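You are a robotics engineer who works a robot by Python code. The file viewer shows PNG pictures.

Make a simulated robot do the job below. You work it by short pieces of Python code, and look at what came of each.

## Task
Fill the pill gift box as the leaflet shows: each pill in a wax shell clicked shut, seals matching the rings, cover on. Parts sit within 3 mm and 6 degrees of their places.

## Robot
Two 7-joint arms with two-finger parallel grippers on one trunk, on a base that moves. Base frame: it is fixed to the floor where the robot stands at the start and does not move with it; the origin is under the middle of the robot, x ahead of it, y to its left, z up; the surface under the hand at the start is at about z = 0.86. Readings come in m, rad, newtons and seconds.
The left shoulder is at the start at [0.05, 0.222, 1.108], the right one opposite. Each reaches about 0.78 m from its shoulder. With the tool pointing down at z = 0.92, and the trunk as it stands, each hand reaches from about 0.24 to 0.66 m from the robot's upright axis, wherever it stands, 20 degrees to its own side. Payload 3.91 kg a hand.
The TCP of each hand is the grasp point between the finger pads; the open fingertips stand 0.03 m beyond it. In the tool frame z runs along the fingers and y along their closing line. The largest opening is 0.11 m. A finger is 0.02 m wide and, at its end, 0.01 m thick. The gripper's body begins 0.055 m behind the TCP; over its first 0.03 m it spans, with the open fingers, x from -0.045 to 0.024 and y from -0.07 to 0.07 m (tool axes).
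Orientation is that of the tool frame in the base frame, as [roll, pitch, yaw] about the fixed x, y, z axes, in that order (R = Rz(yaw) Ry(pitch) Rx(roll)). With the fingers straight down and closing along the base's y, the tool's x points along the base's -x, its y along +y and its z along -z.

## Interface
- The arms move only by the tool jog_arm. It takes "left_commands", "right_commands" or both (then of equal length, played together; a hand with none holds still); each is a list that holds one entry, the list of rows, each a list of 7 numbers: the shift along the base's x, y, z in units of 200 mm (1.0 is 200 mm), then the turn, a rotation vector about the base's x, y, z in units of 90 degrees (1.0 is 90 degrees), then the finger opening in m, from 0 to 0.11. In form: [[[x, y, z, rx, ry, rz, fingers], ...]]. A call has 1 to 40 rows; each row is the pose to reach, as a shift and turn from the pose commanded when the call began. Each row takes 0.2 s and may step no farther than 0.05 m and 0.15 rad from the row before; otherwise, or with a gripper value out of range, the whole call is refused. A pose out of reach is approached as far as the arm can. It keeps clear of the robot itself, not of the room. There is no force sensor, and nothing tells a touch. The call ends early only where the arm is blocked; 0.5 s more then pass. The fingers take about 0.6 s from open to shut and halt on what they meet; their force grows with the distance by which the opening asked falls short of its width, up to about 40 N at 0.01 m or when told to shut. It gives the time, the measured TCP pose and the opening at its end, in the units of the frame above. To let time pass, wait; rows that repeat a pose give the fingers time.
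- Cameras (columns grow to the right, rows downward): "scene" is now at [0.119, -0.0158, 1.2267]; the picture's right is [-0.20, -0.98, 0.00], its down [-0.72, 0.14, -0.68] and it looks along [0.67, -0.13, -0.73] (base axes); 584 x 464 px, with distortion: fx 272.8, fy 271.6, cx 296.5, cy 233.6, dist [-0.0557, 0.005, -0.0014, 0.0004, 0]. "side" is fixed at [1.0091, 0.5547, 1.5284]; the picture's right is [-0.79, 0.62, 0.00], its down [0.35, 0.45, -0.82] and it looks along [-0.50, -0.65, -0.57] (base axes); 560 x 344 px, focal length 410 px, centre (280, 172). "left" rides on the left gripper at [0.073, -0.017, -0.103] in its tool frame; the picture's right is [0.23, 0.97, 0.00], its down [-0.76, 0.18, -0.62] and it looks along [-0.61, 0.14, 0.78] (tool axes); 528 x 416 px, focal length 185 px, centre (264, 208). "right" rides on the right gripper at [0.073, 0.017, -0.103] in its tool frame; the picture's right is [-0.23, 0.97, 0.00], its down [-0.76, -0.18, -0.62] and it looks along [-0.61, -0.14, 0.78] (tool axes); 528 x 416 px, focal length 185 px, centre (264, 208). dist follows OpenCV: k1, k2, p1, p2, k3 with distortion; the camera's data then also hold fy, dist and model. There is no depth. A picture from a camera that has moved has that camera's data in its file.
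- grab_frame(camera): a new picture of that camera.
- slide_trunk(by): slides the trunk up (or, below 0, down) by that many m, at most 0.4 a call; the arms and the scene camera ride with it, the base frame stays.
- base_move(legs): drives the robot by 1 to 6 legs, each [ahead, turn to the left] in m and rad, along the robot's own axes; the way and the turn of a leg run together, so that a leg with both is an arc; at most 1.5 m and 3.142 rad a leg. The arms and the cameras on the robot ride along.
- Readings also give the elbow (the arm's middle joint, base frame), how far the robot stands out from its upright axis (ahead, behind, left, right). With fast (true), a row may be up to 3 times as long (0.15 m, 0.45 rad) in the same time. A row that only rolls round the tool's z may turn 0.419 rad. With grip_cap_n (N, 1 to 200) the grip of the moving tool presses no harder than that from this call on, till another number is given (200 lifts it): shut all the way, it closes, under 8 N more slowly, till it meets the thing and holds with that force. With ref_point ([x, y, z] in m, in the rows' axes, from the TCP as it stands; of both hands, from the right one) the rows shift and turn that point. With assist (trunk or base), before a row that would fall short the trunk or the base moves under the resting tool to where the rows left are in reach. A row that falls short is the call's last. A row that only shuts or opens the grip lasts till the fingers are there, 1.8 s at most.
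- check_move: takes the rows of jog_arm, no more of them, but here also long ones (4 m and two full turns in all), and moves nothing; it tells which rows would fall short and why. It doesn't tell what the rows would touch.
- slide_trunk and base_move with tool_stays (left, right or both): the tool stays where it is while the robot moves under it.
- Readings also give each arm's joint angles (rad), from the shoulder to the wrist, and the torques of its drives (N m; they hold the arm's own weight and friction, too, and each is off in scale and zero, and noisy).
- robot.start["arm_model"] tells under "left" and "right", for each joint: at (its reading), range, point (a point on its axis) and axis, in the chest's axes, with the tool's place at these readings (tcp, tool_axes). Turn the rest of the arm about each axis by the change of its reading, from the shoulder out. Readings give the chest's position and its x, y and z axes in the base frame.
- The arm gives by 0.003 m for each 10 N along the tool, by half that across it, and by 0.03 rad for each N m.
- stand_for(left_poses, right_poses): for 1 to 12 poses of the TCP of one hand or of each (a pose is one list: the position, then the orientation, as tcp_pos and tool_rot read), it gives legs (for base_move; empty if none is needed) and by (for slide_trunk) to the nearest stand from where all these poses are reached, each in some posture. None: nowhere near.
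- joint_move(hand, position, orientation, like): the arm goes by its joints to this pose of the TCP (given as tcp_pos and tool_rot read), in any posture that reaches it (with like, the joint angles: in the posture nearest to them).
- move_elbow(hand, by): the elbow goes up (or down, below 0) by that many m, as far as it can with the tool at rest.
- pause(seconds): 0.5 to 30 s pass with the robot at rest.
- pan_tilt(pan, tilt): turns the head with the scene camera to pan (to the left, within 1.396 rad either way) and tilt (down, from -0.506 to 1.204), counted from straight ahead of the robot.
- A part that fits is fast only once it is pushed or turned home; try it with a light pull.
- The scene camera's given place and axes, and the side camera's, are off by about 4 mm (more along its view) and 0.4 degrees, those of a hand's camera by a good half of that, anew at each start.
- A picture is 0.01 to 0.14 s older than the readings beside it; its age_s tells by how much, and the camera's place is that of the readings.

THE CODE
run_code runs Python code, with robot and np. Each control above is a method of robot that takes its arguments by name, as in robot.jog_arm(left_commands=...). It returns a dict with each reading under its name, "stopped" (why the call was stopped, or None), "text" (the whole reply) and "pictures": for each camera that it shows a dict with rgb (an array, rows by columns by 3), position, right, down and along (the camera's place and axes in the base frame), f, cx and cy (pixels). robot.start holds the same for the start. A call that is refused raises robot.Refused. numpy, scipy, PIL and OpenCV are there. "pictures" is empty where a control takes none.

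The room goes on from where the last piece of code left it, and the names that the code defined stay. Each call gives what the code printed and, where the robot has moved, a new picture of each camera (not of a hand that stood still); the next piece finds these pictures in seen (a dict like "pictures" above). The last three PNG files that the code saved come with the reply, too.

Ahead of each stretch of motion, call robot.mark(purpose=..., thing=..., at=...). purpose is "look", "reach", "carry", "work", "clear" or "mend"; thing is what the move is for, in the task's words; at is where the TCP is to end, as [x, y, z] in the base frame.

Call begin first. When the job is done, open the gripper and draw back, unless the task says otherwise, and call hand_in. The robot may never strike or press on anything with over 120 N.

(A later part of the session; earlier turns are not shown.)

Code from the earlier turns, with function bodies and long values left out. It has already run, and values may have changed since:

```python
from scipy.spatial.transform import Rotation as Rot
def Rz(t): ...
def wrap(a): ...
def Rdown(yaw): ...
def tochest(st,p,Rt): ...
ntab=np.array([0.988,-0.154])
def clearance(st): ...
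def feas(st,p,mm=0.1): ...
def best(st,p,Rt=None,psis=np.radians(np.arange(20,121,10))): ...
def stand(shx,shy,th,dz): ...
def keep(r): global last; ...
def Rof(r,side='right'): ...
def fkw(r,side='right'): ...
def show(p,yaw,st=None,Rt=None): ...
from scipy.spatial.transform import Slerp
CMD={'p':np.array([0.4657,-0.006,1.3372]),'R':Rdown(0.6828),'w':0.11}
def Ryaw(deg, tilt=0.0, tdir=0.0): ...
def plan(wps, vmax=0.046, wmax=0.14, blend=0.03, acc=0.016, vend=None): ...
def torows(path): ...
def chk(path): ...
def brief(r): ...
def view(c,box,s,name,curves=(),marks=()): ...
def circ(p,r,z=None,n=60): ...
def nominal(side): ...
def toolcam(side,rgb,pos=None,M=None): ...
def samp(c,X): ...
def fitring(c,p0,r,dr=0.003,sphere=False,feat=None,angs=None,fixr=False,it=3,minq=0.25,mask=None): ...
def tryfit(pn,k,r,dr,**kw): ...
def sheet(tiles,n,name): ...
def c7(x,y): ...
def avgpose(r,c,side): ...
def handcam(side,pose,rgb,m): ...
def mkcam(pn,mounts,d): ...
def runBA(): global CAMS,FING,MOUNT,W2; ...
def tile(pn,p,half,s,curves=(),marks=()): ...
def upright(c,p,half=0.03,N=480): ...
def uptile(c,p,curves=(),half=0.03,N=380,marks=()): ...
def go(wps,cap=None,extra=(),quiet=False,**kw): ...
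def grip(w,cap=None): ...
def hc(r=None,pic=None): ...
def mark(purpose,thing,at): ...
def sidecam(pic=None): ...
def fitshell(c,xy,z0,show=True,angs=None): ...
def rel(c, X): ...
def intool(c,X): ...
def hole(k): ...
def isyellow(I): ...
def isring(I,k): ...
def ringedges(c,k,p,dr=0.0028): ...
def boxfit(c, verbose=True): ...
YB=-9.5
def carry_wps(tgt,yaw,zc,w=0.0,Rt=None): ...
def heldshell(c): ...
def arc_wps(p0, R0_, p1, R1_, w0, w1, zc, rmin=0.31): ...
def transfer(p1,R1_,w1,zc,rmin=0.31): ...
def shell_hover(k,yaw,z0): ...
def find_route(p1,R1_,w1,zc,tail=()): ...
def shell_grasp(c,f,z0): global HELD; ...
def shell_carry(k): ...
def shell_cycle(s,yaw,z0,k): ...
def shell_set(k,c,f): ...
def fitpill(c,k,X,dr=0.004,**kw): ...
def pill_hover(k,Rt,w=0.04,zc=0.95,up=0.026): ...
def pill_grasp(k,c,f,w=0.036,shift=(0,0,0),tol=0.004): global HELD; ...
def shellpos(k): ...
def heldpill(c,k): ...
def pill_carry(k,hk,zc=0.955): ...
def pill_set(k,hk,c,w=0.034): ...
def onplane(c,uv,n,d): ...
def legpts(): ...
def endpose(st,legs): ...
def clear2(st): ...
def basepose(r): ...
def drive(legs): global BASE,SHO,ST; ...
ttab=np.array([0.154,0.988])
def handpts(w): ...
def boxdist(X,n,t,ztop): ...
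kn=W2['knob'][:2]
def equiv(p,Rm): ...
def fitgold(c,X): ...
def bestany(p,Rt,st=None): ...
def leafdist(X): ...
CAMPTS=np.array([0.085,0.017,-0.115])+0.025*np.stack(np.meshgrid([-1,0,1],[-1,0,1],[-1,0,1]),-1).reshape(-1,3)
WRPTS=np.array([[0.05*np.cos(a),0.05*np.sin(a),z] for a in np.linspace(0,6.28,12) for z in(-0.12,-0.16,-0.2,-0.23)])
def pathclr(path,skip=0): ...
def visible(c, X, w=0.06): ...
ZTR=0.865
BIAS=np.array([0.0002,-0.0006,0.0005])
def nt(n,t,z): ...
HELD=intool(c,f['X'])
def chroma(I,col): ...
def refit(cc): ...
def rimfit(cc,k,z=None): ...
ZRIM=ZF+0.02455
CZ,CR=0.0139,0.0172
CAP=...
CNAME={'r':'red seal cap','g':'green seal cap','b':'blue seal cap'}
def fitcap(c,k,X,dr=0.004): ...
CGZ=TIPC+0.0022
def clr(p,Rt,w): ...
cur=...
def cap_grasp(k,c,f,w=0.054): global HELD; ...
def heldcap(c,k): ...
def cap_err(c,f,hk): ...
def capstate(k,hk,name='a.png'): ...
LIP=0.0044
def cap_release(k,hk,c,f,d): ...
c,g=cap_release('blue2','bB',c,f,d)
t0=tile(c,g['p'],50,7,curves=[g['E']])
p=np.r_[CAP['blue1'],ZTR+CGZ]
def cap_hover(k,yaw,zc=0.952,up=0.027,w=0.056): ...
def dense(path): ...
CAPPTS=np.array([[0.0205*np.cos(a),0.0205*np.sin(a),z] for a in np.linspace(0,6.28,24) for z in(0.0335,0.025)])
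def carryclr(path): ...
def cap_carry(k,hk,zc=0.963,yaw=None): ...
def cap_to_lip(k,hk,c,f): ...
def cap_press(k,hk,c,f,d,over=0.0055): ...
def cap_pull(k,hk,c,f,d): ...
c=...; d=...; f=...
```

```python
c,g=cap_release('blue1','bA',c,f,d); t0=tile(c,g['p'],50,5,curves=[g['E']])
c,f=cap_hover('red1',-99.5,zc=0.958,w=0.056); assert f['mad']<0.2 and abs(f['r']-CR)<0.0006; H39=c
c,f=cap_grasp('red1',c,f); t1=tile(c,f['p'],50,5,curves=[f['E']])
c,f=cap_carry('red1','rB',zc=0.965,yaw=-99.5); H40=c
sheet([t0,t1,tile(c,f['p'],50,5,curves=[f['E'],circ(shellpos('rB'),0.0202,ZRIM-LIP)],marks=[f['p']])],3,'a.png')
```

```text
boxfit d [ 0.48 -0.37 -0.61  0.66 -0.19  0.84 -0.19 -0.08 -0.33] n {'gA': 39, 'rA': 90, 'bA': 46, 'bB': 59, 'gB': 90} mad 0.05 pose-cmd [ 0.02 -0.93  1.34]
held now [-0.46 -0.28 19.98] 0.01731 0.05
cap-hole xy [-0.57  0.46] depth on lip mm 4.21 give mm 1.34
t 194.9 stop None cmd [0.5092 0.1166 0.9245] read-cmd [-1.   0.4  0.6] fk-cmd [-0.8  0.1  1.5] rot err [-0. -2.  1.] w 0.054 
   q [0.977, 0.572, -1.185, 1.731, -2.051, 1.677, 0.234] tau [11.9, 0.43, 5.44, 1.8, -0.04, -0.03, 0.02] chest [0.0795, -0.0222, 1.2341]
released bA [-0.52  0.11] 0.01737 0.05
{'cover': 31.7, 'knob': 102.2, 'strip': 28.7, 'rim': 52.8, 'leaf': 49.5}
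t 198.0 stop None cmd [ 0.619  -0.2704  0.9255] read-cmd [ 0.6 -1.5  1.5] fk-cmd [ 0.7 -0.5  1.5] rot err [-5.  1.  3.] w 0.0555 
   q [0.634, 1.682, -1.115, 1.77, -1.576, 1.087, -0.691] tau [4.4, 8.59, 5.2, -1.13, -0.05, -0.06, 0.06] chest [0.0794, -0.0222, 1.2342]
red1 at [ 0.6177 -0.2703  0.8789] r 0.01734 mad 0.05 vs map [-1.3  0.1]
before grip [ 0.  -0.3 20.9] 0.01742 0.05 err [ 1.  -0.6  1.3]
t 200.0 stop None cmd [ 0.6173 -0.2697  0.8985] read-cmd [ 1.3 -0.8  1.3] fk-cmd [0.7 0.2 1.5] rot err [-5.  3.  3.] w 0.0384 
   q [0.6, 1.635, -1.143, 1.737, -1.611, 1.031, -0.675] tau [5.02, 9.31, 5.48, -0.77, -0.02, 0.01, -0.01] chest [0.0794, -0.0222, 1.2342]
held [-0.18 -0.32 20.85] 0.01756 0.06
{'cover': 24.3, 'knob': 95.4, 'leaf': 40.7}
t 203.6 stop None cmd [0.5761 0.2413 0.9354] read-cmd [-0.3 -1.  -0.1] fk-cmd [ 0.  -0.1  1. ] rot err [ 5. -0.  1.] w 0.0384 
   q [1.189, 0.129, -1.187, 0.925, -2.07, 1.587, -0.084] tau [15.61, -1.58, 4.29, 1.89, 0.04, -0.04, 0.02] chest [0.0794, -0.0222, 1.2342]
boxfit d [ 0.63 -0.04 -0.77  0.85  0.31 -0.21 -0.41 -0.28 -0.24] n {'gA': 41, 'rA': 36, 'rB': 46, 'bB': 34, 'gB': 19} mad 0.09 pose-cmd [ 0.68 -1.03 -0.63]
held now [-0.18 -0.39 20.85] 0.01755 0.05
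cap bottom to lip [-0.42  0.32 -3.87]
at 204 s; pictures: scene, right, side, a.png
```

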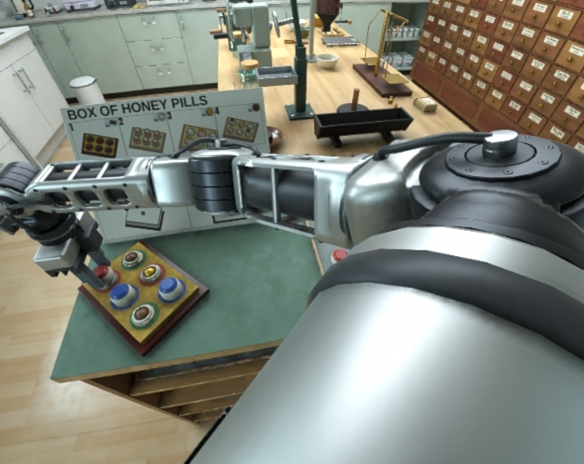

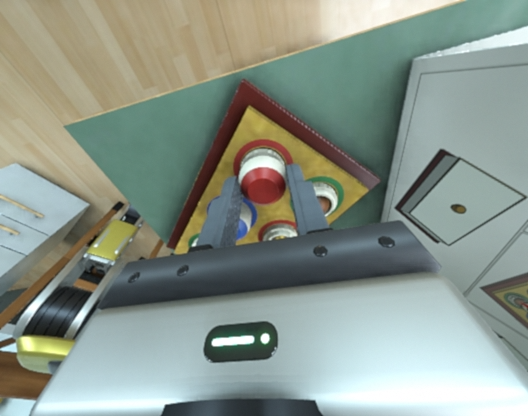

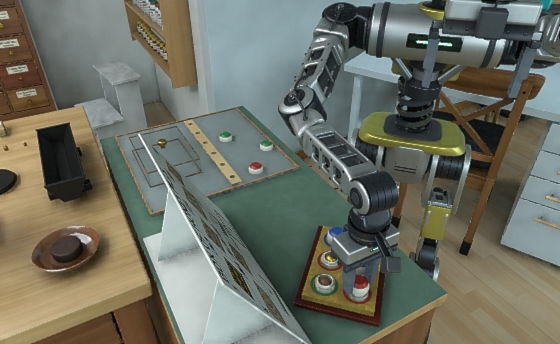

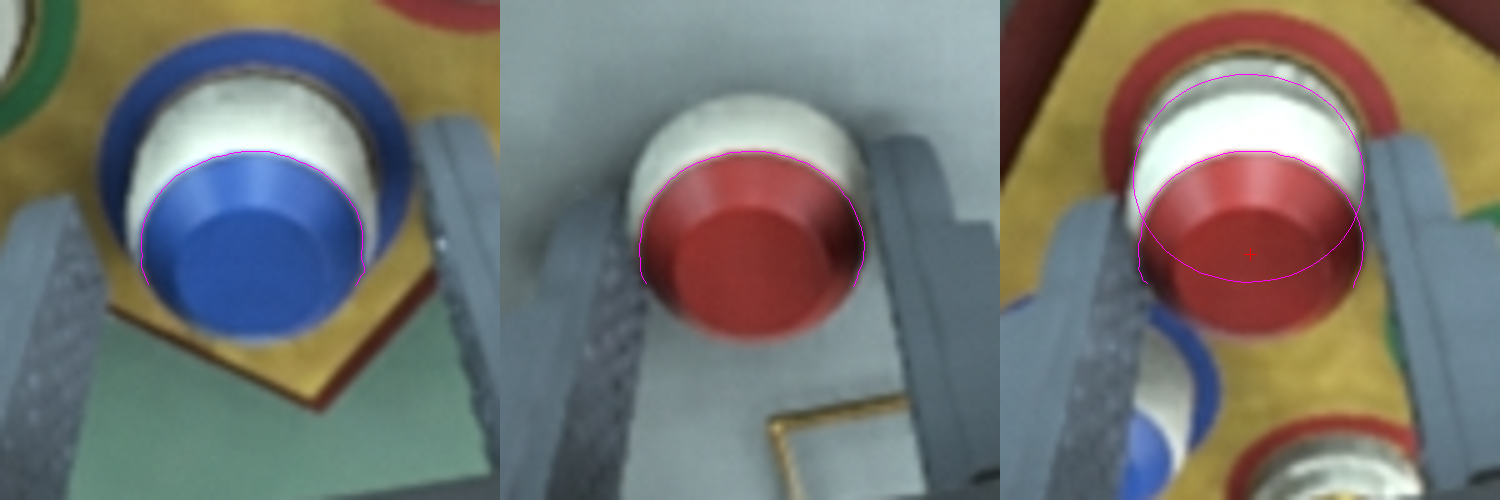

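```python
d=cap_err(c,f,'rB')
c,f,d=cap_press('red1','rB',c,f,d)
if d[2]>0.0033: c,f,d=cap_pull('red1','rB',c,f,d)
else: capstate('red1','rB')
```

```text
t 204.8 stop None cmd [0.5758 0.2415 0.9216] read-cmd [0.6 1.1 4.9] fk-cmd [-0.5  0.4  3.3] rot err [ 5. -0.  1.] w 0.0384 
   q [1.178, 0.117, -1.194, 0.899, -2.075, 1.564, -0.096] tau [12.52, -2.33, 2.93, 1.09, 0.05, -0.52, 0.06] chest [0.0791, -0.0232, 1.2322]
boxfit d [ 0.38 -0.51 -0.42  0.4   0.12 -0.88 -0.24 -0.06 -0.11] n {'gA': 37, 'rA': 29, 'rB': 49, 'bB': 37, 'gB': 16} mad 0.083 pose-cmd [ 0.66 -0.22  4.16]
held now [-0.13 -0.39 20.85] 0.01754 0.06
cap-hole xy [-0.62  0.15] depth on lip mm 5.11 give mm 4.16
boxfit d [ 0.2   0.26 -1.21  0.36 -0.01 -1.37 -0.32 -0.19 -0.22] n {'gA': 37, 'rA': 31, 'rB': 46, 'bB': 30, 'gB': 16} mad 0.079 pose-cmd [ 0.12 -1.02 -0.77]
held now [-0.09 -0.38 20.85] 0.01749 0.05
cap-hole xy [-1.16 -0.61] depth on lip mm 1.88 give mm -0.77
at 206 s; pictures: scene, right, side, a.png
```

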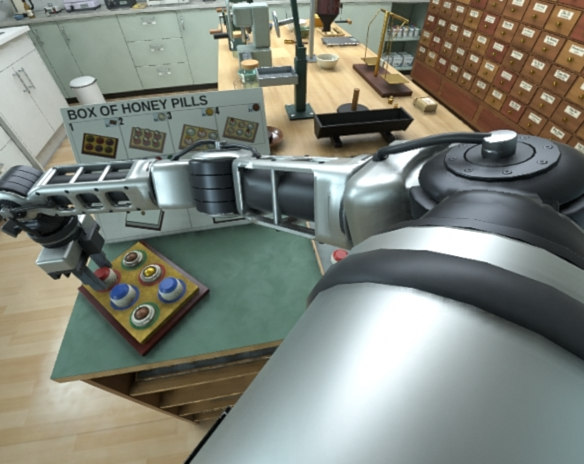

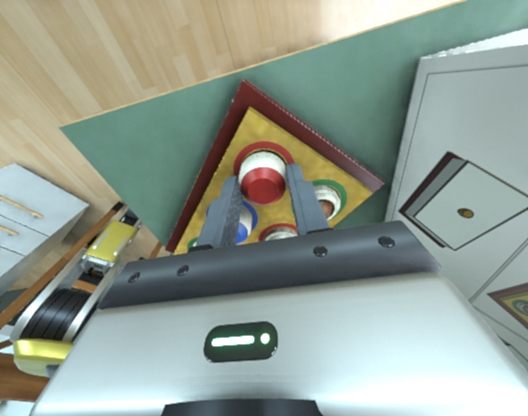

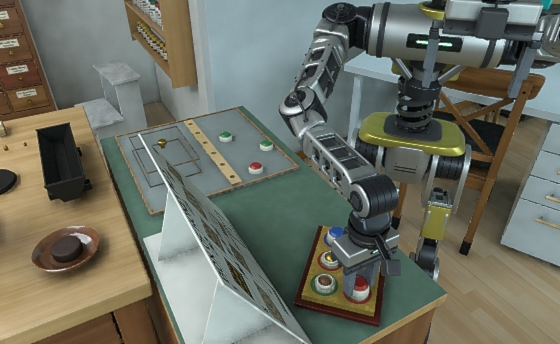

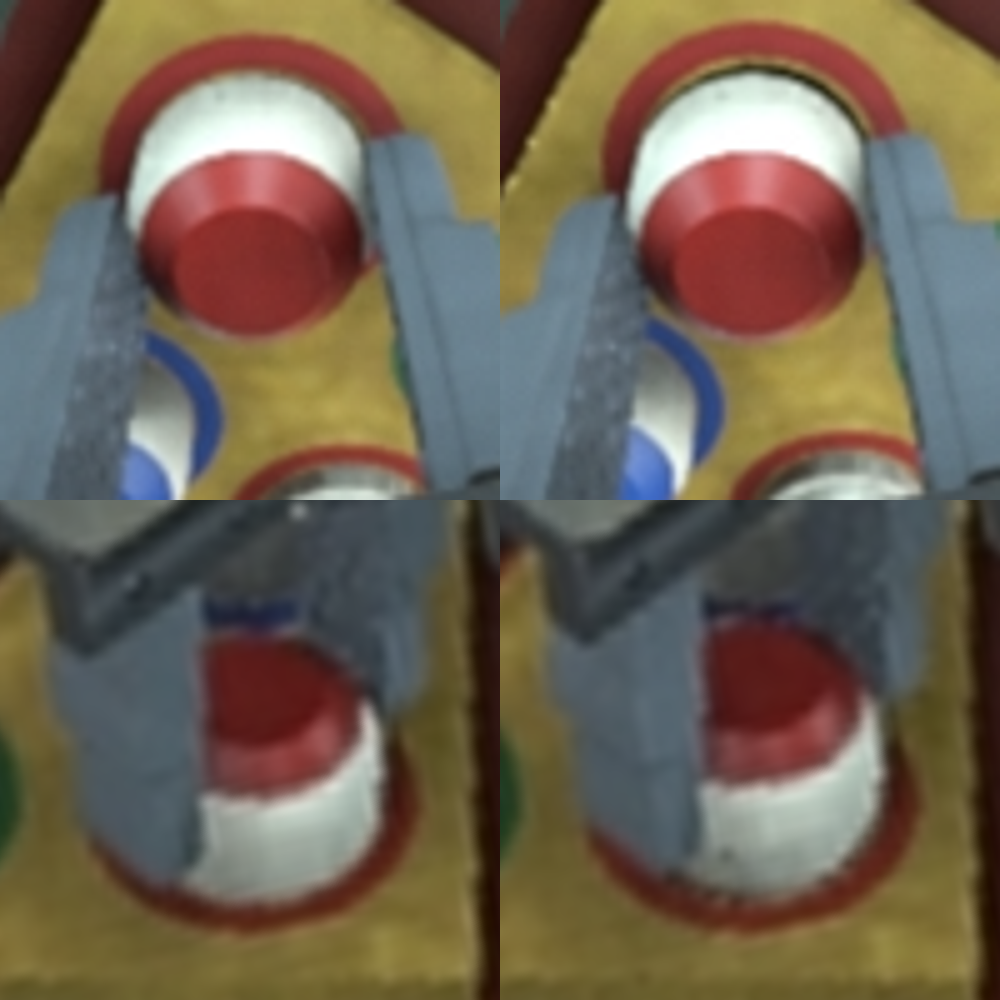

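```python
def cap_release(k,hk,c,f,d,home):
    e=(hole(hk)-f['p'])[:2]
    p=CMD['p']+np.r_[0.6*e,d[2]-home-0.0003+(c['pose'][0]-CMD['p'])[2]-0.0006]
    mark('carry',CNAME[k[0]],p)
    go([(p,CMD['R'],0)],acc=0.004,vend=0.003,quiet=True)
    c,f,d=capstate(k,hk,None); assert d[2]>home-0.0016
    mark('clear',CNAME[k[0]],p)
    grip(0.054)
    c=boxfit(hc(),False); g=fitcap(c,k,np.r_[hole(hk)[:2],ZRIM-LIP+CZ],dr=0.003); print('released',hk,np.round((g['p']-hole(hk))[:2]*1000,2),round(g['r'],5),round(g['mad'],2))
    return c,g
c,g=cap_release('red1','rB',c,f,d,0.005); t0=tile(c,g['p'],50,5,curves=[g['E']])
c,f=cap_hover('red2',-99.5,zc=0.96,w=0.056); assert f['mad']<0.2 and abs(f['r']-CR)<0.0006; H41=c
c,f=cap_grasp('red2',c,f); t1=tile(c,f['p'],50,5,curves=[f['E']])
c,f=cap_carry('red2','rA',zc=0.963,yaw=-99.5); H42=c
sheet([t0,t1,tile(c,f['p'],50,5,curves=[f['E'],circ(shellpos('rA'),0.0202,ZRIM-LIP)],marks=[f['p']])],3,'a.png')
```

```text
boxfit d [ 0.19 -0.11  0.38  0.5  -0.4  -0.17 -0.24 -0.06 -0.18] n {'gA': 42, 'rA': 30, 'rB': 49, 'bB': 37, 'gB': 17} mad 0.09 pose-cmd [ 0.76 -1.15  1.05]
held now [-0.07 -0.39 20.85] 0.0175 0.05
cap-hole xy [ 0.17 -0.36] depth on lip mm 4.85 give mm 1.05
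t 207.1 stop None cmd [0.5765 0.2419 0.925 ] read-cmd [-0.7 -0.4  0.7] fk-cmd [ 0.5 -1.  -0.2] rot err [ 5. -0.  1.] w 0.0538 
   q [1.178, 0.122, -1.196, 0.904, -2.072, 1.564, -0.094] tau [15.5, -1.37, 4.37, 1.97, 0.03, 0.0, 0.04] chest [0.0804, -0.0228, 1.2325]
released rB [0.33 0.22] 0.01738 0.05
{'cover': 93.9, 'knob': 171.7, 'strip': 30.3, 'rim': 40.6, 'leaf': 100.9}
t 210.6 stop None cmd [ 0.4788 -0.2338  0.9255] read-cmd [-1.   0.6  1.1] fk-cmd [0.2 0.2 0.5] rot err [-2.  3.  1.] w 0.0547 
   q [0.565, 1.897, -1.267, 2.344, -1.862, 0.902, -0.204] tau [2.28, 7.43, 3.79, 0.49, -0.08, 0.11, 0.07] chest [0.0807, -0.0222, 1.231]
red2 at [ 0.4784 -0.2335  0.8789] r 0.01732 mad 0.04 vs map [-0.4  0.3]
before grip [ 1.3  0.4 20.3] 0.01731 0.05 err [-0.2 -1.2  0.7]
t 212.6 stop None cmd [ 0.4788 -0.2334  0.8985] read-cmd [-0.3 -0.4  0.3] fk-cmd [-0.  -1.2  0.5] rot err [-4.  1.  1.] w 0.0396 
   q [0.531, 1.826, -1.311, 2.295, -1.953, 0.866, -0.154] tau [2.77, 7.66, 3.8, 0.48, 0.0, 0.03, 0.02] chest [0.0808, -0.0222, 1.231]
held [ 0.93 -0.27 20.18] 0.01746 0.06
{'cover': 79.7, 'knob': 167.8, 'leaf': 105.3}
t 215.8 stop None cmd [0.5612 0.1521 0.9347] read-cmd [-0.4  1.8 -1.7] fk-cmd [-0.6  1.  -0.6] rot err [-4.  1.  1.] w 0.0396 
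   q [1.052, 0.447, -1.136, 1.431, -2.056, 1.681, 0.054] tau [13.81, 0.39, 5.44, 2.08, -0.02, -0.05, 0.07] chest [0.0795, -0.0221, 1.2322]
boxfit d [ 0.18 -0.43 -0.2  -0.09  0.22  0.79 -0.25 -0.07 -0.31] n {'gA': 90, 'rA': 47, 'bA': 20, 'rB': 61, 'bB': 80, 'gB': 68} mad 0.063 pose-cmd [ 0.21  0.33 -0.82]
held now [ 1.   -0.29 20.18] 0.01742 0.06
cap bottom to lip [ 0.06 -0.95 -3.68]
at 216 s; pictures: scene, right, side, a.png
```

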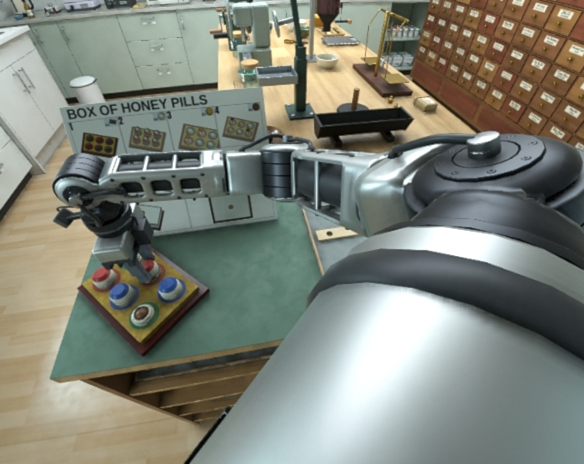

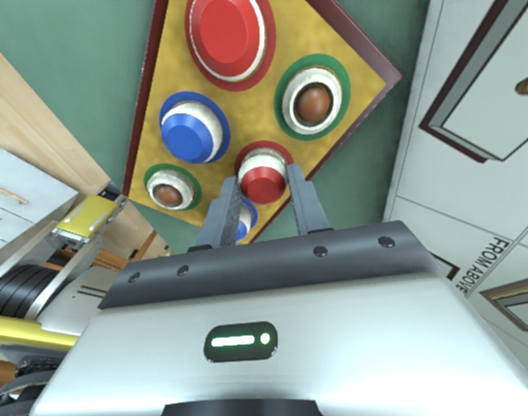

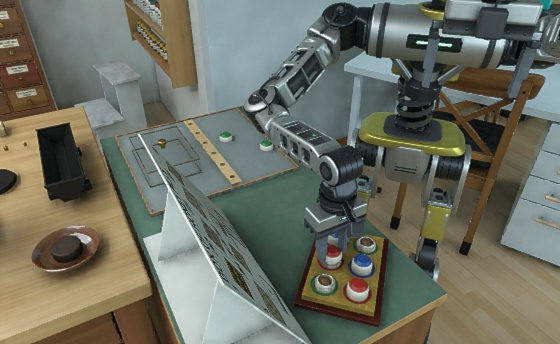

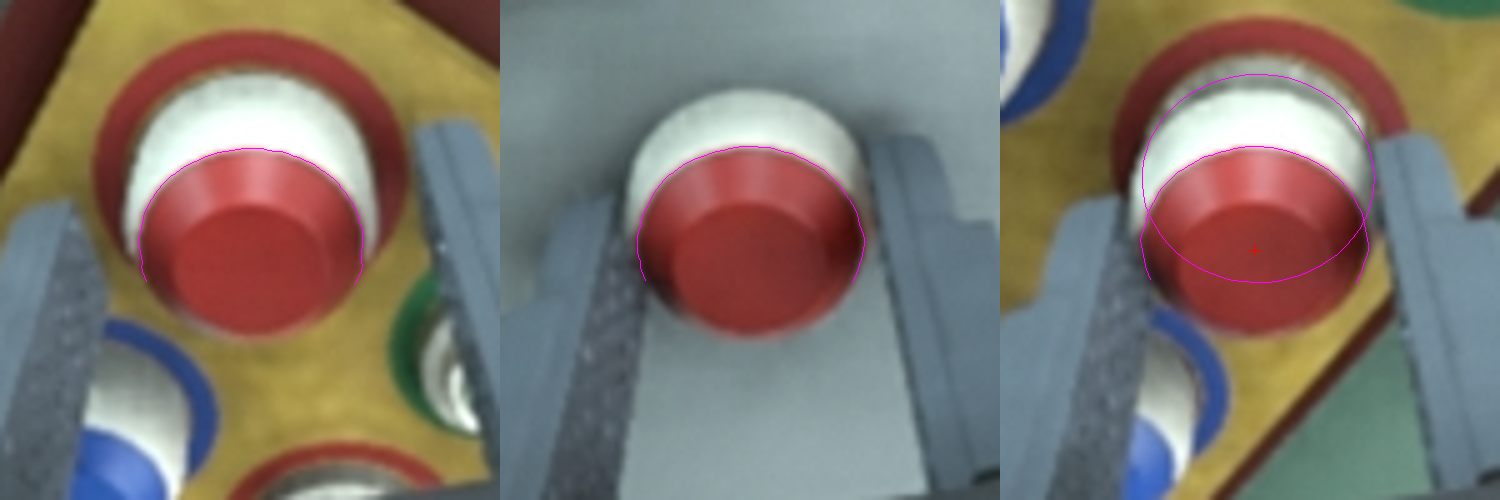

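```python
d=cap_err(c,f,'rA')*[0.7,0.7,1]
c,f,d=cap_press('red2','rA',c,f,d,over=0.0063); home=d[2]
if d[2]>0.0033: c,f,d=cap_pull('red2','rA',c,f,d)
else: capstate('red2','rA')
```

```text
t 217.1 stop None cmd [0.5613 0.1517 0.9203] read-cmd [-0.1  0.9  5.1] fk-cmd [0.5 1.4 6.2] rot err [-0. -2. -1.] w 0.0396 
   q [1.04, 0.449, -1.143, 1.424, -2.068, 1.658, 0.049] tau [9.5, 0.45, 3.15, 0.57, -0.1, -0.17, 0.04] chest [0.0792, -0.0217, 1.2324]
boxfit d [ 0.37 -0.61 -0.21 -0.72  2.52  0.84 -0.25 -0.03 -0.25] n {'gA': 90, 'rA': 51, 'bA': 39, 'rB': 59, 'bB': 78, 'gB': 66} mad 0.081 pose-cmd [ 0.67 -0.02  5.17]
held now [ 1.09 -0.31 20.18] 0.01738 0.06
cap-hole xy [0.12 0.88] depth on lip mm 4.71 give mm 5.17
boxfit d [ 0.78  0.14 -1.11 -0.26 -0.02  0.36 -0.25 -0.07 -0.29] n {'gA': 90, 'rA': 48, 'bA': 36, 'rB': 59, 'bB': 79, 'gB': 67} mad 0.067 pose-cmd [ 0.31 -0.95 -0.94]
held now [ 1.09 -0.3  20.18] 0.01741 0.04
cap-hole xy [-0.24 -0.13] depth on lip mm 1.65 give mm -0.94
at 218 s; pictures: scene, right, side, a.png
```

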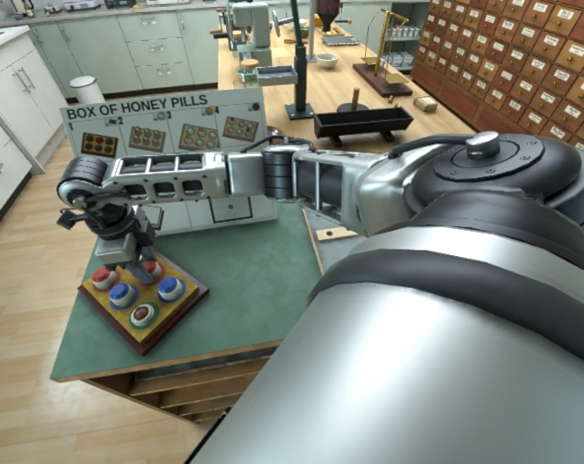

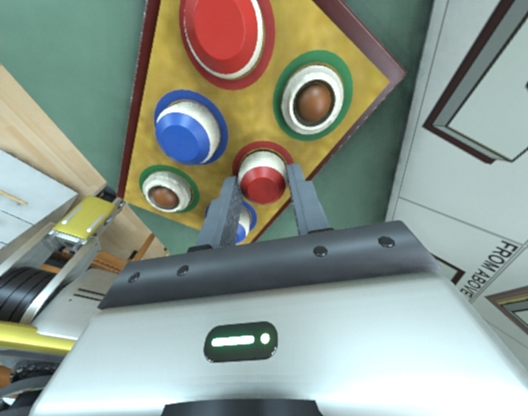

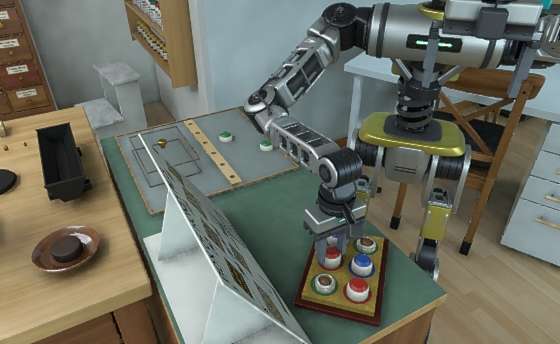

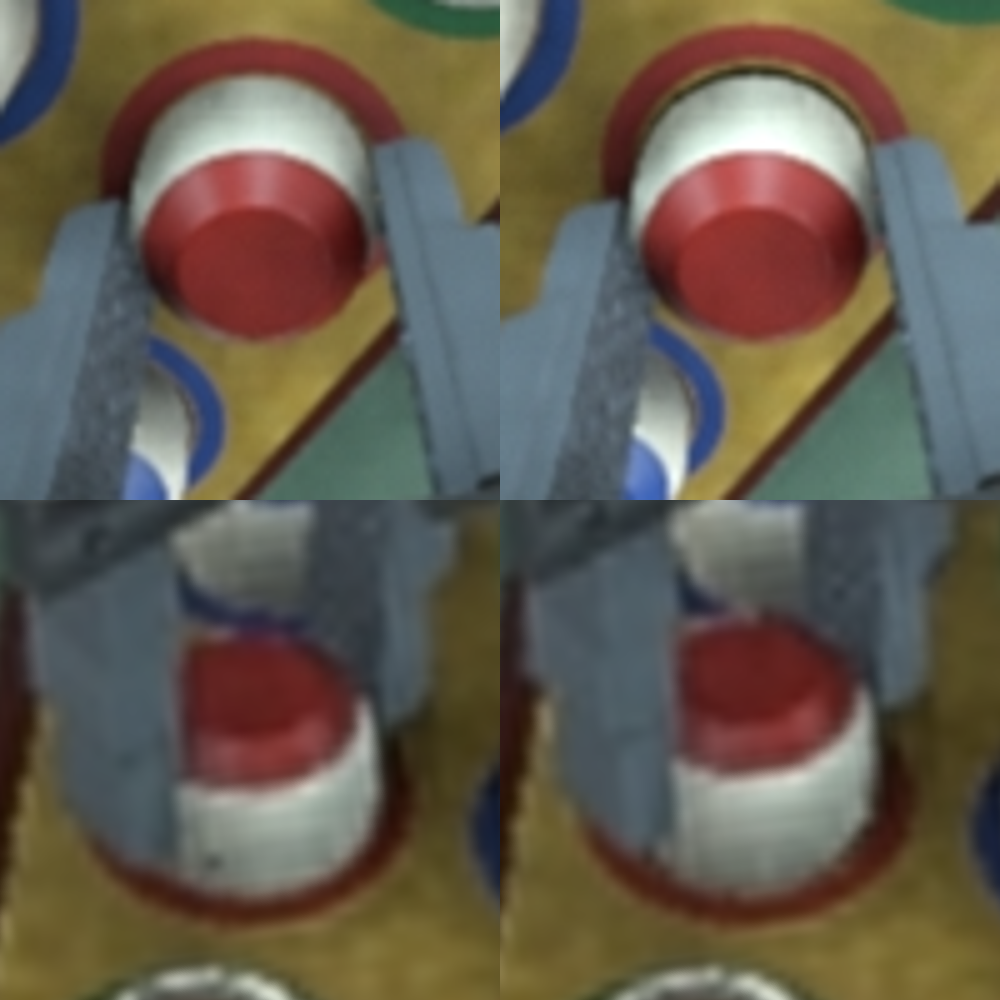

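```python
c,g=cap_release('red2','rA',c,f,d,home); t0=tile(c,g['p'],50,5,curves=[g['E']])
c,f=cap_hover('green1',-99.5,zc=0.96,w=0.056); assert f['mad']<0.2 and abs(f['r']-CR)<0.0006; H43=c
c,f=cap_grasp('green1',c,f); t1=tile(c,f['p'],50,5,curves=[f['E']])
c,f=cap_carry('green1','gA',zc=0.965,yaw=-99.5); H44=c
sheet([t0,t1,tile(c,f['p'],50,5,curves=[f['E'],circ(shellpos('gA'),0.0202,ZRIM-LIP)],marks=[f['p']])],3,'a.png')
```

```text
boxfit d [ 0.78  0.33 -0.14 -0.07  0.06 -0.59 -0.25 -0.05 -0.26] n {'gA': 90, 'rA': 48, 'bA': 39, 'rB': 59, 'bB': 78, 'gB': 66} mad 0.07 pose-cmd [ 0.52 -0.2   1.16]
held now [ 1.12 -0.31 20.18] 0.01738 0.06
cap-hole xy [0.11 0.74] depth on lip mm 4.45 give mm 1.16
t 219.4 stop None cmd [0.5614 0.1517 0.9246] read-cmd [-1.1  0.6 -1.2] fk-cmd [-0.5 -0.4 -0.4] rot err [0. 2. 1.] w 0.0544 
   q [1.04, 0.449, -1.147, 1.424, -2.066, 1.658, 0.051] tau [13.64, -0.51, 5.38, 1.87, -0.02, 0.0, 0.02] chest [0.0794, -0.0229, 1.2316]
released rA [-0.    0.77] 0.01727 0.04
{'cover': 36.9, 'knob': 113.4, 'strip': 26.9, 'rim': 59.7, 'leaf': 72.5}
t 223.5 stop None cmd [ 0.4541 -0.4313  0.9255] read-cmd [-0.8 -0.4  0.5] fk-cmd [-0.5 -1.  -0.2] rot err [ 3. -3.  1.] w 0.0553 
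   q [0.721, 2.236, -1.775, 2.009, -1.349, 0.565, -1.211] tau [-2.6, 8.24, 3.12, -1.73, -0.07, -0.05, 0.08] chest [0.0794, -0.0229, 1.2319]
green1 at [ 0.4539 -0.4315  0.8789] r 0.01723 mad 0.04 vs map [-0.2 -0.2]
before grip [ 0.1  0.1 20.1] 0.01739 0.05 err [-0.6 -1.6  0.5]
t 225.9 stop None cmd [ 0.454  -0.4313  0.8985] read-cmd [-0.2 -0.2  0.5] fk-cmd [-1.2 -1.1  0.2] rot err [ 1. -3.  0.] w 0.0383 
   q [0.731, 2.159, -1.838, 1.969, -1.401, 0.506, -1.162] tau [-1.68, 8.16, 3.04, -1.58, 0.04, 0.0, 0.02] chest [0.0795, -0.0229, 1.2313]
held [-0.06 -0.34 20.09] 0.01753 0.05
{'cover': 41.9, 'knob': 114.4, 'leaf': 66.2}
t 230.2 stop None cmd [0.6128 0.1899 0.9346] read-cmd [-1.3 -0.4  1.2] fk-cmd [-0.6  3.5  1.8] rot err [-1. -0.  1.] w 0.0383 
   q [1.133, 0.274, -1.094, 1.035, -2.108, 1.63, -0.161] tau [15.54, -0.84, 4.51, 2.27, -0.02, -0.03, 0.05] chest [0.0801, -0.0203, 1.2341]
boxfit d [ 1.2  -1.17 -0.74 -1.25  0.07 -0.91 -0.27  0.01 -0.27] n {'gA': 46, 'rA': 19, 'bA': 17, 'rB': 79, 'bB': 64, 'gB': 48} mad 0.108 pose-cmd [ 0.19 -0.01  0.28]
held now [ 0.08 -0.38 20.09] 0.0175 0.06
cap bottom to lip [ 0.03 -0.72 -4.78]
at 230 s; pictures: scene, right, side, a.png
```

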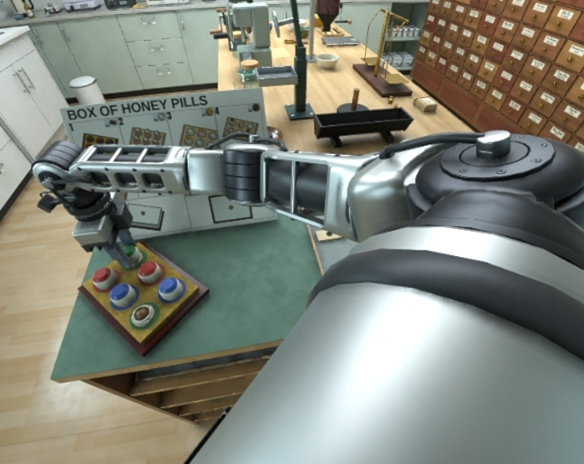

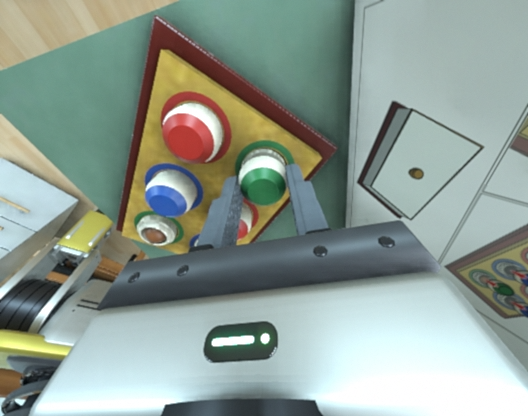

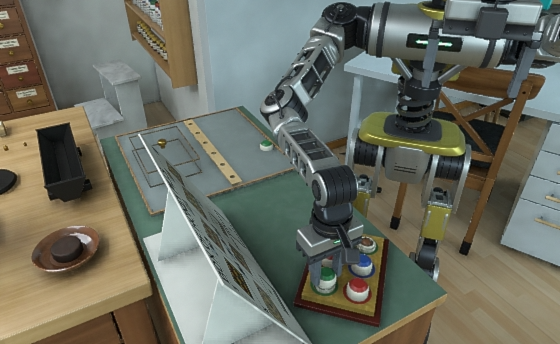

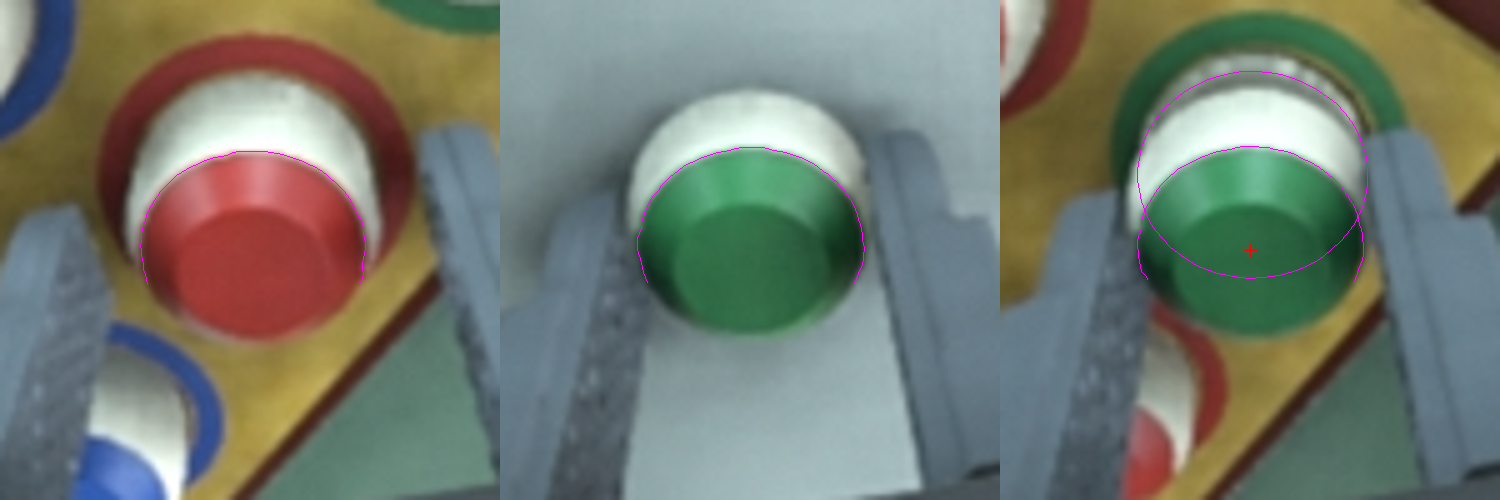

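```python
d=cap_err(c,f,'gA')*[0.8,0.8,1]
c,f,d=cap_press('green1','gA',c,f,d,over=0.006); home=d[2]
if d[2]>0.0033: c,f,d=cap_pull('green1','gA',c,f,d)
else: capstate('green1','gA')
```

```text
t 231.3 stop None cmd [0.6128 0.1895 0.9194] read-cmd [-1.4 -0.1  5.7] fk-cmd [1.1 0.9 6.4] rot err [ 1. -1.  1.] w 0.0383 
   q [1.121, 0.271, -1.101, 1.016, -2.115, 1.606, -0.169] tau [11.06, -1.59, 2.51, 0.52, 0.06, -0.45, 0.02] chest [0.0799, -0.0223, 1.2333]
boxfit d [ 0.75 -0.29 -0.57 -0.74  0.68  0.74 -0.21 -0.01 -0.28] n {'gA': 48, 'rA': 25, 'bA': 16, 'rB': 74, 'bB': 61, 'gB': 47} mad 0.101 pose-cmd [ 0.35 -0.16  5.8 ]
held now [ 0.13 -0.39 20.09] 0.01744 0.04
cap-hole xy [-0.97  0.57] depth on lip mm 4.88 give mm 5.8
boxfit d [ 0.54 -0.44 -0.85 -0.73  0.14  0.18 -0.27 -0.06 -0.31] n {'gA': 47, 'rA': 24, 'bA': 16, 'rB': 73, 'bB': 62, 'gB': 46} mad 0.093 pose-cmd [-0.13 -0.95 -0.41]
held now [ 0.12 -0.35 20.09] 0.01746 0.05
cap-hole xy [-1.46 -0.27] depth on lip mm 1.28 give mm -0.41
at 232 s; pictures: scene, right, side, a.png
```

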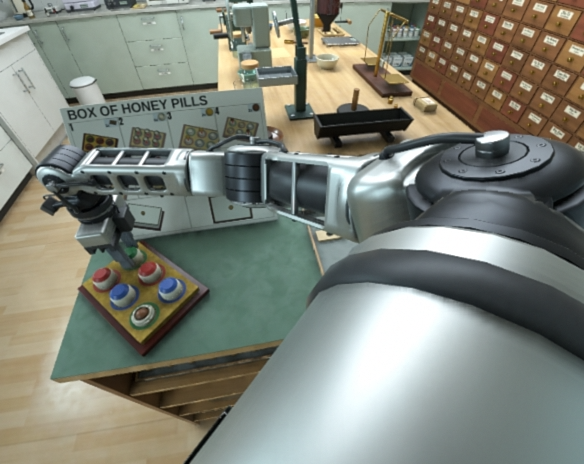

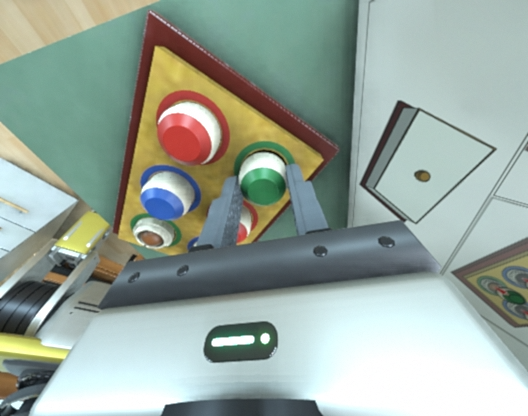

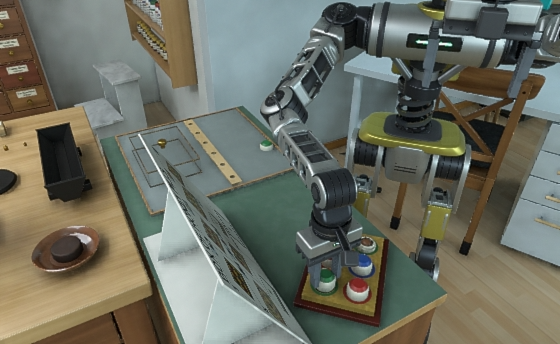

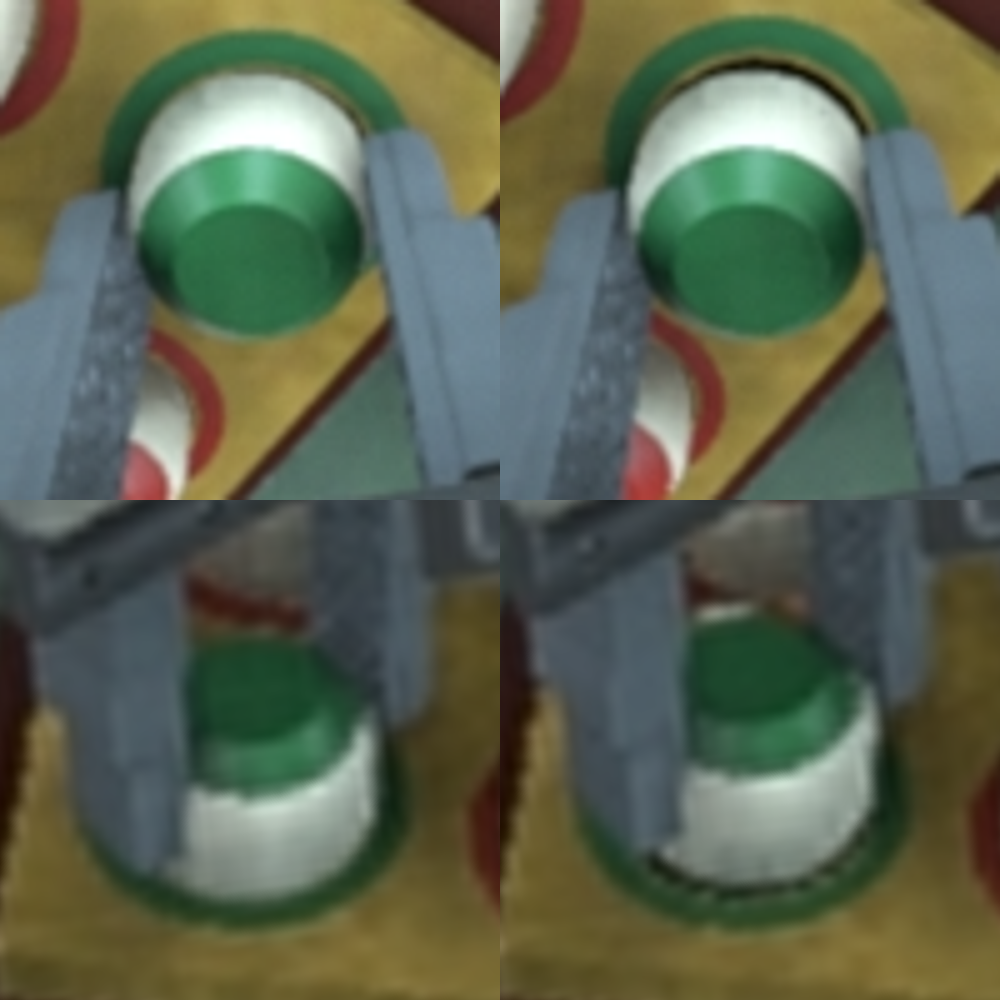

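```python
c,g=cap_release('green1','gA',c,f,d,home); sheet([tile(c,g['p'],50,5,curves=[g['E']])],1,'a.png')
p=np.r_[CAP['green2'],ZTR+CGZ]
for yaw,yb in ((-20,-9.5),(-12,-9.5),(-180,-99.5),(-185,-189.5)):
    Rt=Ryaw(yaw); Rm=Ryaw(0.25*-99.5+0.75*yaw)
    wps=[(np.r_[CMD['p'][:2],0.96],CMD['R'],0.056),(np.array([0.48,-0.22,0.94]),Rm,0.056),(p+[0,0,0.024],Rt,0.056)]
    back=[(p,Rt,0.056),(p+[0,0,0.02],Rt,0.056),(np.array([0.47,-0.22,0.94]),Rt,0.056),(np.r_[hole('gB')[:2],0.955],Ryaw(yb),0.056),(np.r_[hole('gB')[:2],0.92],Ryaw(yb),0.056)]
    pa=plan(wps+back,blend=0.01); print(yaw,len(plan(wps)),len(pa),clr(p,Rt,0.054),chk(pa[:40])[:200])
```

```text
boxfit d [ 0.33 -0.66 -0.6  -0.53  0.14 -0.08 -0.23 -0.01 -0.28] n {'gA': 49, 'rA': 25, 'bA': 18, 'rB': 72, 'bB': 61, 'gB': 47} mad 0.115 pose-cmd [ 0.68 -0.23  1.03]
held now [ 0.1  -0.37 20.09] 0.01746 0.05
cap-hole xy [0.21 0.62] depth on lip mm 4.75 give mm 1.03
t 233.7 stop None cmd [0.6137 0.1897 0.9243] read-cmd [-0.2 -0.3  0.3] fk-cmd [-0.5  0.8 -0.6] rot err [-1.  2.  1.] w 0.0538 
   q [1.122, 0.271, -1.105, 1.014, -2.112, 1.606, -0.171] tau [15.77, -1.32, 4.54, 1.92, 0.02, 0.05, 0.03] chest [0.0796, -0.0217, 1.2325]
released gA [0.4  0.74] 0.01739 0.05
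-20 16 29 {'cover': 165.5, 'knob': 240.7, 'strip': 116.2, 'rim': 7.0} every row is in reach
-12 16 29 {'cover': 173.6, 'knob': 237.2, 'strip': 122.6, 'rim': 12.0} every row is in reach
-180 16 30 {'cover': 185.9, 'knob': 244.7, 'strip': 121.5, 'rim': 8.4} every row is in reach
-185 16 29 {'cover': 191.6, 'knob': 250.5, 'strip': 125.1, 'rim': 11.5} every row is in reach
at 234 s; pictures: scene, right, side, a.png
```

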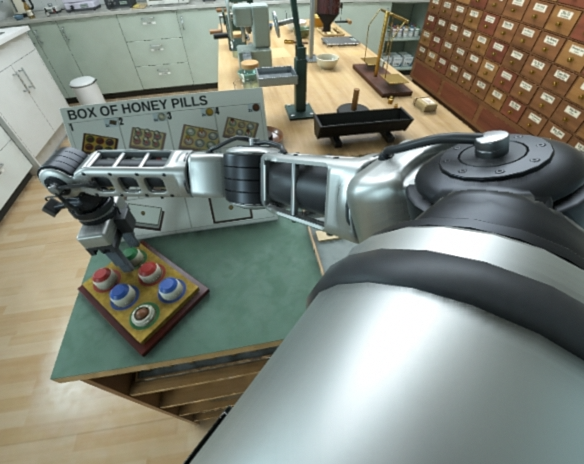

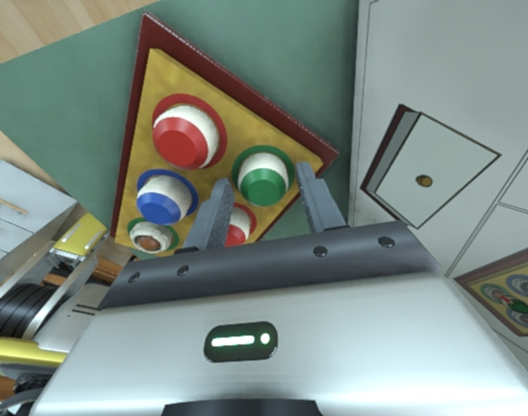

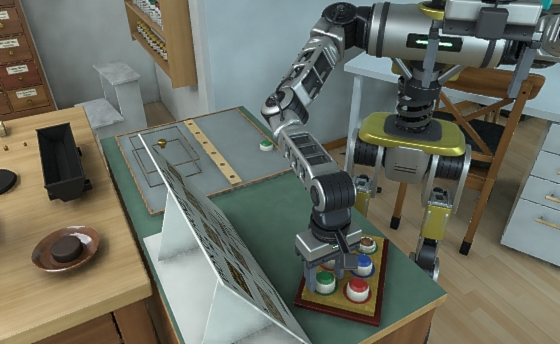

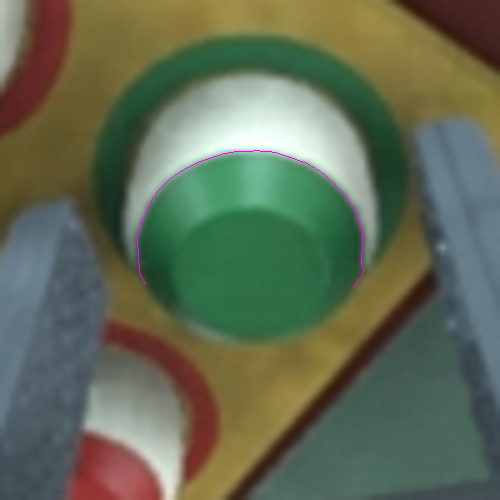

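```python
Rt=Ryaw(-17); X=np.r_[CAP['green2'],ZTR+CZ]
wps=[(np.r_[CMD['p'][:2],0.965],CMD['R'],0.056),(np.array([0.48,-0.22,0.94]),Ryaw(-37),0.056),(p+[0,0,0.024],Rt,0.056)]
t=chk(plan(wps+[(p,Rt,0.054)])); assert t.startswith('every'),t
mark('reach','green seal cap',p)
go(wps,vend=0.005); c=hc(); H45=c; f=fitcap(c,'green2',X); print(f['p'],f['r'],f['mad'],(f['p']-X)*1000)
sheet([tile(c,f['p'],50,7,curves=[f['E']])],1,'a.png')
```

```text
t 237.3 stop None cmd [ 0.3835 -0.3121  0.9225] read-cmd [-0.6 -0.1 -0.1] fk-cmd [-1.  -0.2 -1.3] rot err [ 3. -1.  2.] w 0.0562 
   q [0.442, 2.192, -1.674, 2.484, -2.269, 0.469, -1.552] tau [-0.53, 7.25, 1.85, 0.74, 0.12, 0.11, 0.1] chest [0.0797, -0.0218, 1.2326]
[ 0.3835 -0.3115  0.8789] 0.01724072973050997 0.06108585980140607 [-0.0478  0.6015  0.    ]
at 237 s; pictures: scene, right, side, a.png
```

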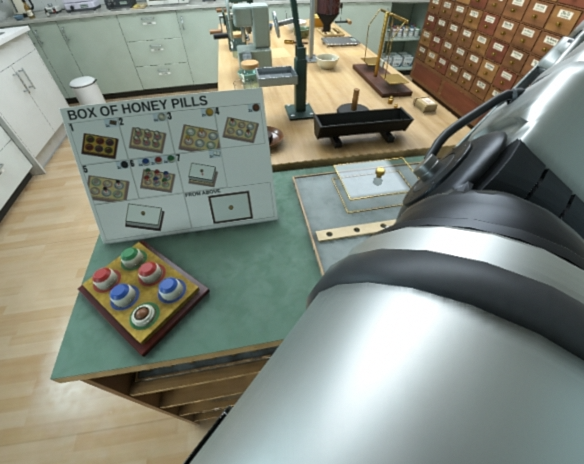

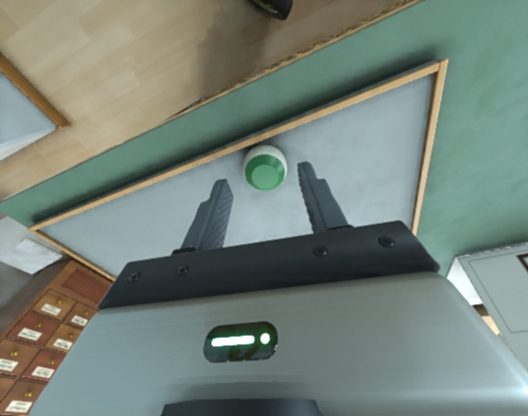

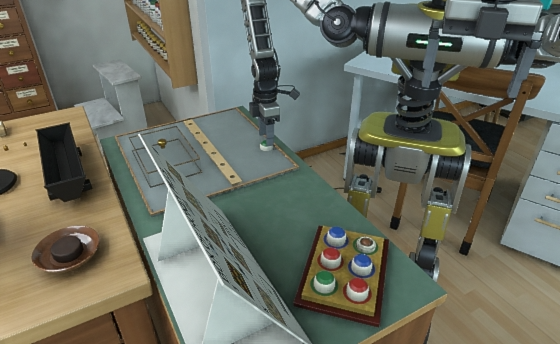

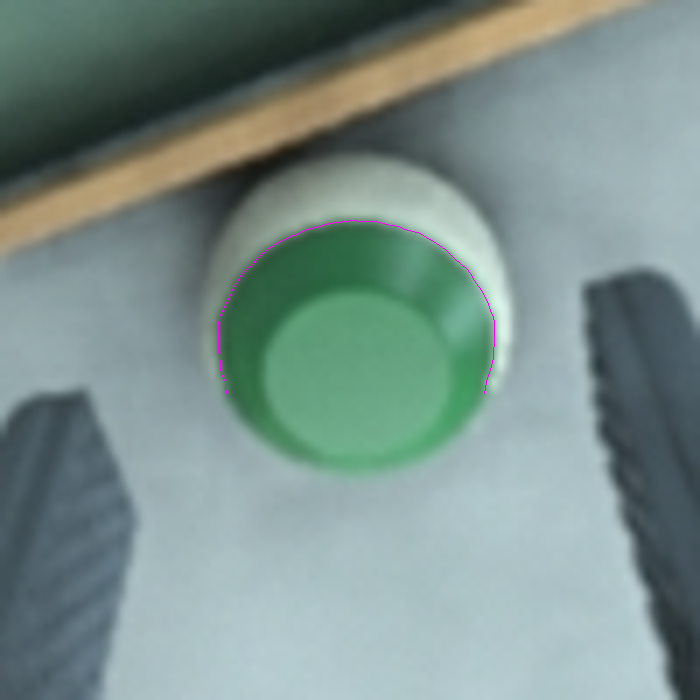

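```python
c,f=cap_grasp('green2',c,f); t1=tile(c,f['p'],50,7,curves=[f['E']])
s=shellpos('gB'); Rb=Ryaw(YB); off=Rb@HELD; tgt=np.r_[s[:2]-off[:2]-BIAS[:2],ZRIM+CZ+HELD[2]+0.0045]
for via in ((0.47,-0.22,0.94),(0.52,-0.2,0.945),(0.55,-0.12,0.95),(0.58,-0.1,0.95)):
    wps=[(CMD['p']+[0,0,0.02],CMD['R'],0),(np.array(via),CMD['R'],0),(np.r_[tgt[:2],0.963],Rb,0),(tgt,Rb,0)]
    t=chk(plan(wps+[(tgt-[0,0,0.016],Rb,0)],vend=0.003)); print(via,t[:160])
    if t.startswith('every'): break
assert t.startswith('every')
print([np.round(e[0],3).tolist() for e in plan(wps,vend=0.003)])
mark('carry','green seal cap',tgt-[0,0,0.009])
go(wps,vend=0.003); c=boxfit(hc()); H46=c; f=heldcap(c,'green2'); print(np.round(cap_err(c,f,'gB')*1000,2))
sheet([t1,tile(c,f['p'],50,7,curves=[f['E'],circ(shellpos('gB'),0.0202,ZRIM-LIP),circ(hole('gB'),0.0272)],marks=[f['p']])],2,'a.png')
```

```text
before grip [ 0.5 -0.3 19.8] 0.01738 0.04 err [ 0.3 -0.6  0.2]
t 239.2 stop None cmd [ 0.3835 -0.3111  0.8985] read-cmd [ 0.4 -0.9  0.1] fk-cmd [ 0.3  0.1 -0.3] rot err [1. 2. 2.] w 0.0397 
   q [0.501, 2.096, -1.744, 2.435, -2.363, 0.506, -1.473] tau [-0.68, 7.42, 1.68, 0.57, -0.01, 0.02, 0.07] chest [0.0797, -0.0217, 1.2326]
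held [ 0.43 -0.23 19.77] 0.01744 0.05
(0.47, -0.22, 0.94) every row is in reach
[[0.384, -0.311, 0.913], [0.4, -0.294, 0.923], [0.429, -0.263, 0.93], [0.457, -0.232, 0.937], [0.47, -0.195, 0.941], [0.47, -0.153, 0.944], [0.471, -0.111, 0.946], [0.471, -0.068, 0.949], [0.471, -0.026, 0.952], [0.471, 0.017, 0.954], [0.471, 0.059, 0.957], [0.471, 0.102, 0.959], [0.472, 0.144, 0.962], [0.472, 0.168, 0.954], [0.472, 0.168, 0.937], [0.472, 0.168, 0.934]]
t 242.8 stop None cmd [0.4718 0.1683 0.9343] read-cmd [ 0.7  1.  -0.4] fk-cmd [ 0.9  1.1 -0.5] rot err [ 5. -1. -2.] w 0.0397 
   q [1.042, 0.4, -1.246, 1.656, -2.051, 1.696, -1.223] tau [12.47, -1.16, 5.48, 1.96, -0.06, -0.02, 0.06] chest [0.0796, -0.0217, 1.2324]
boxfit d [-0.17 -0.05 -0.05  0.06  0.08  0.85 -0.13 -0.05 -0.11] n {'rA': 38, 'bA': 36, 'rB': 36, 'bB': 47, 'gB': 45} mad 0.094 pose-cmd [0.58 0.34 0.57]
held now [ 0.45 -0.21 19.77] 0.01741 0.04
[-0.38 -1.05 -5.07]
at 243 s; pictures: scene, right, side, a.png
```

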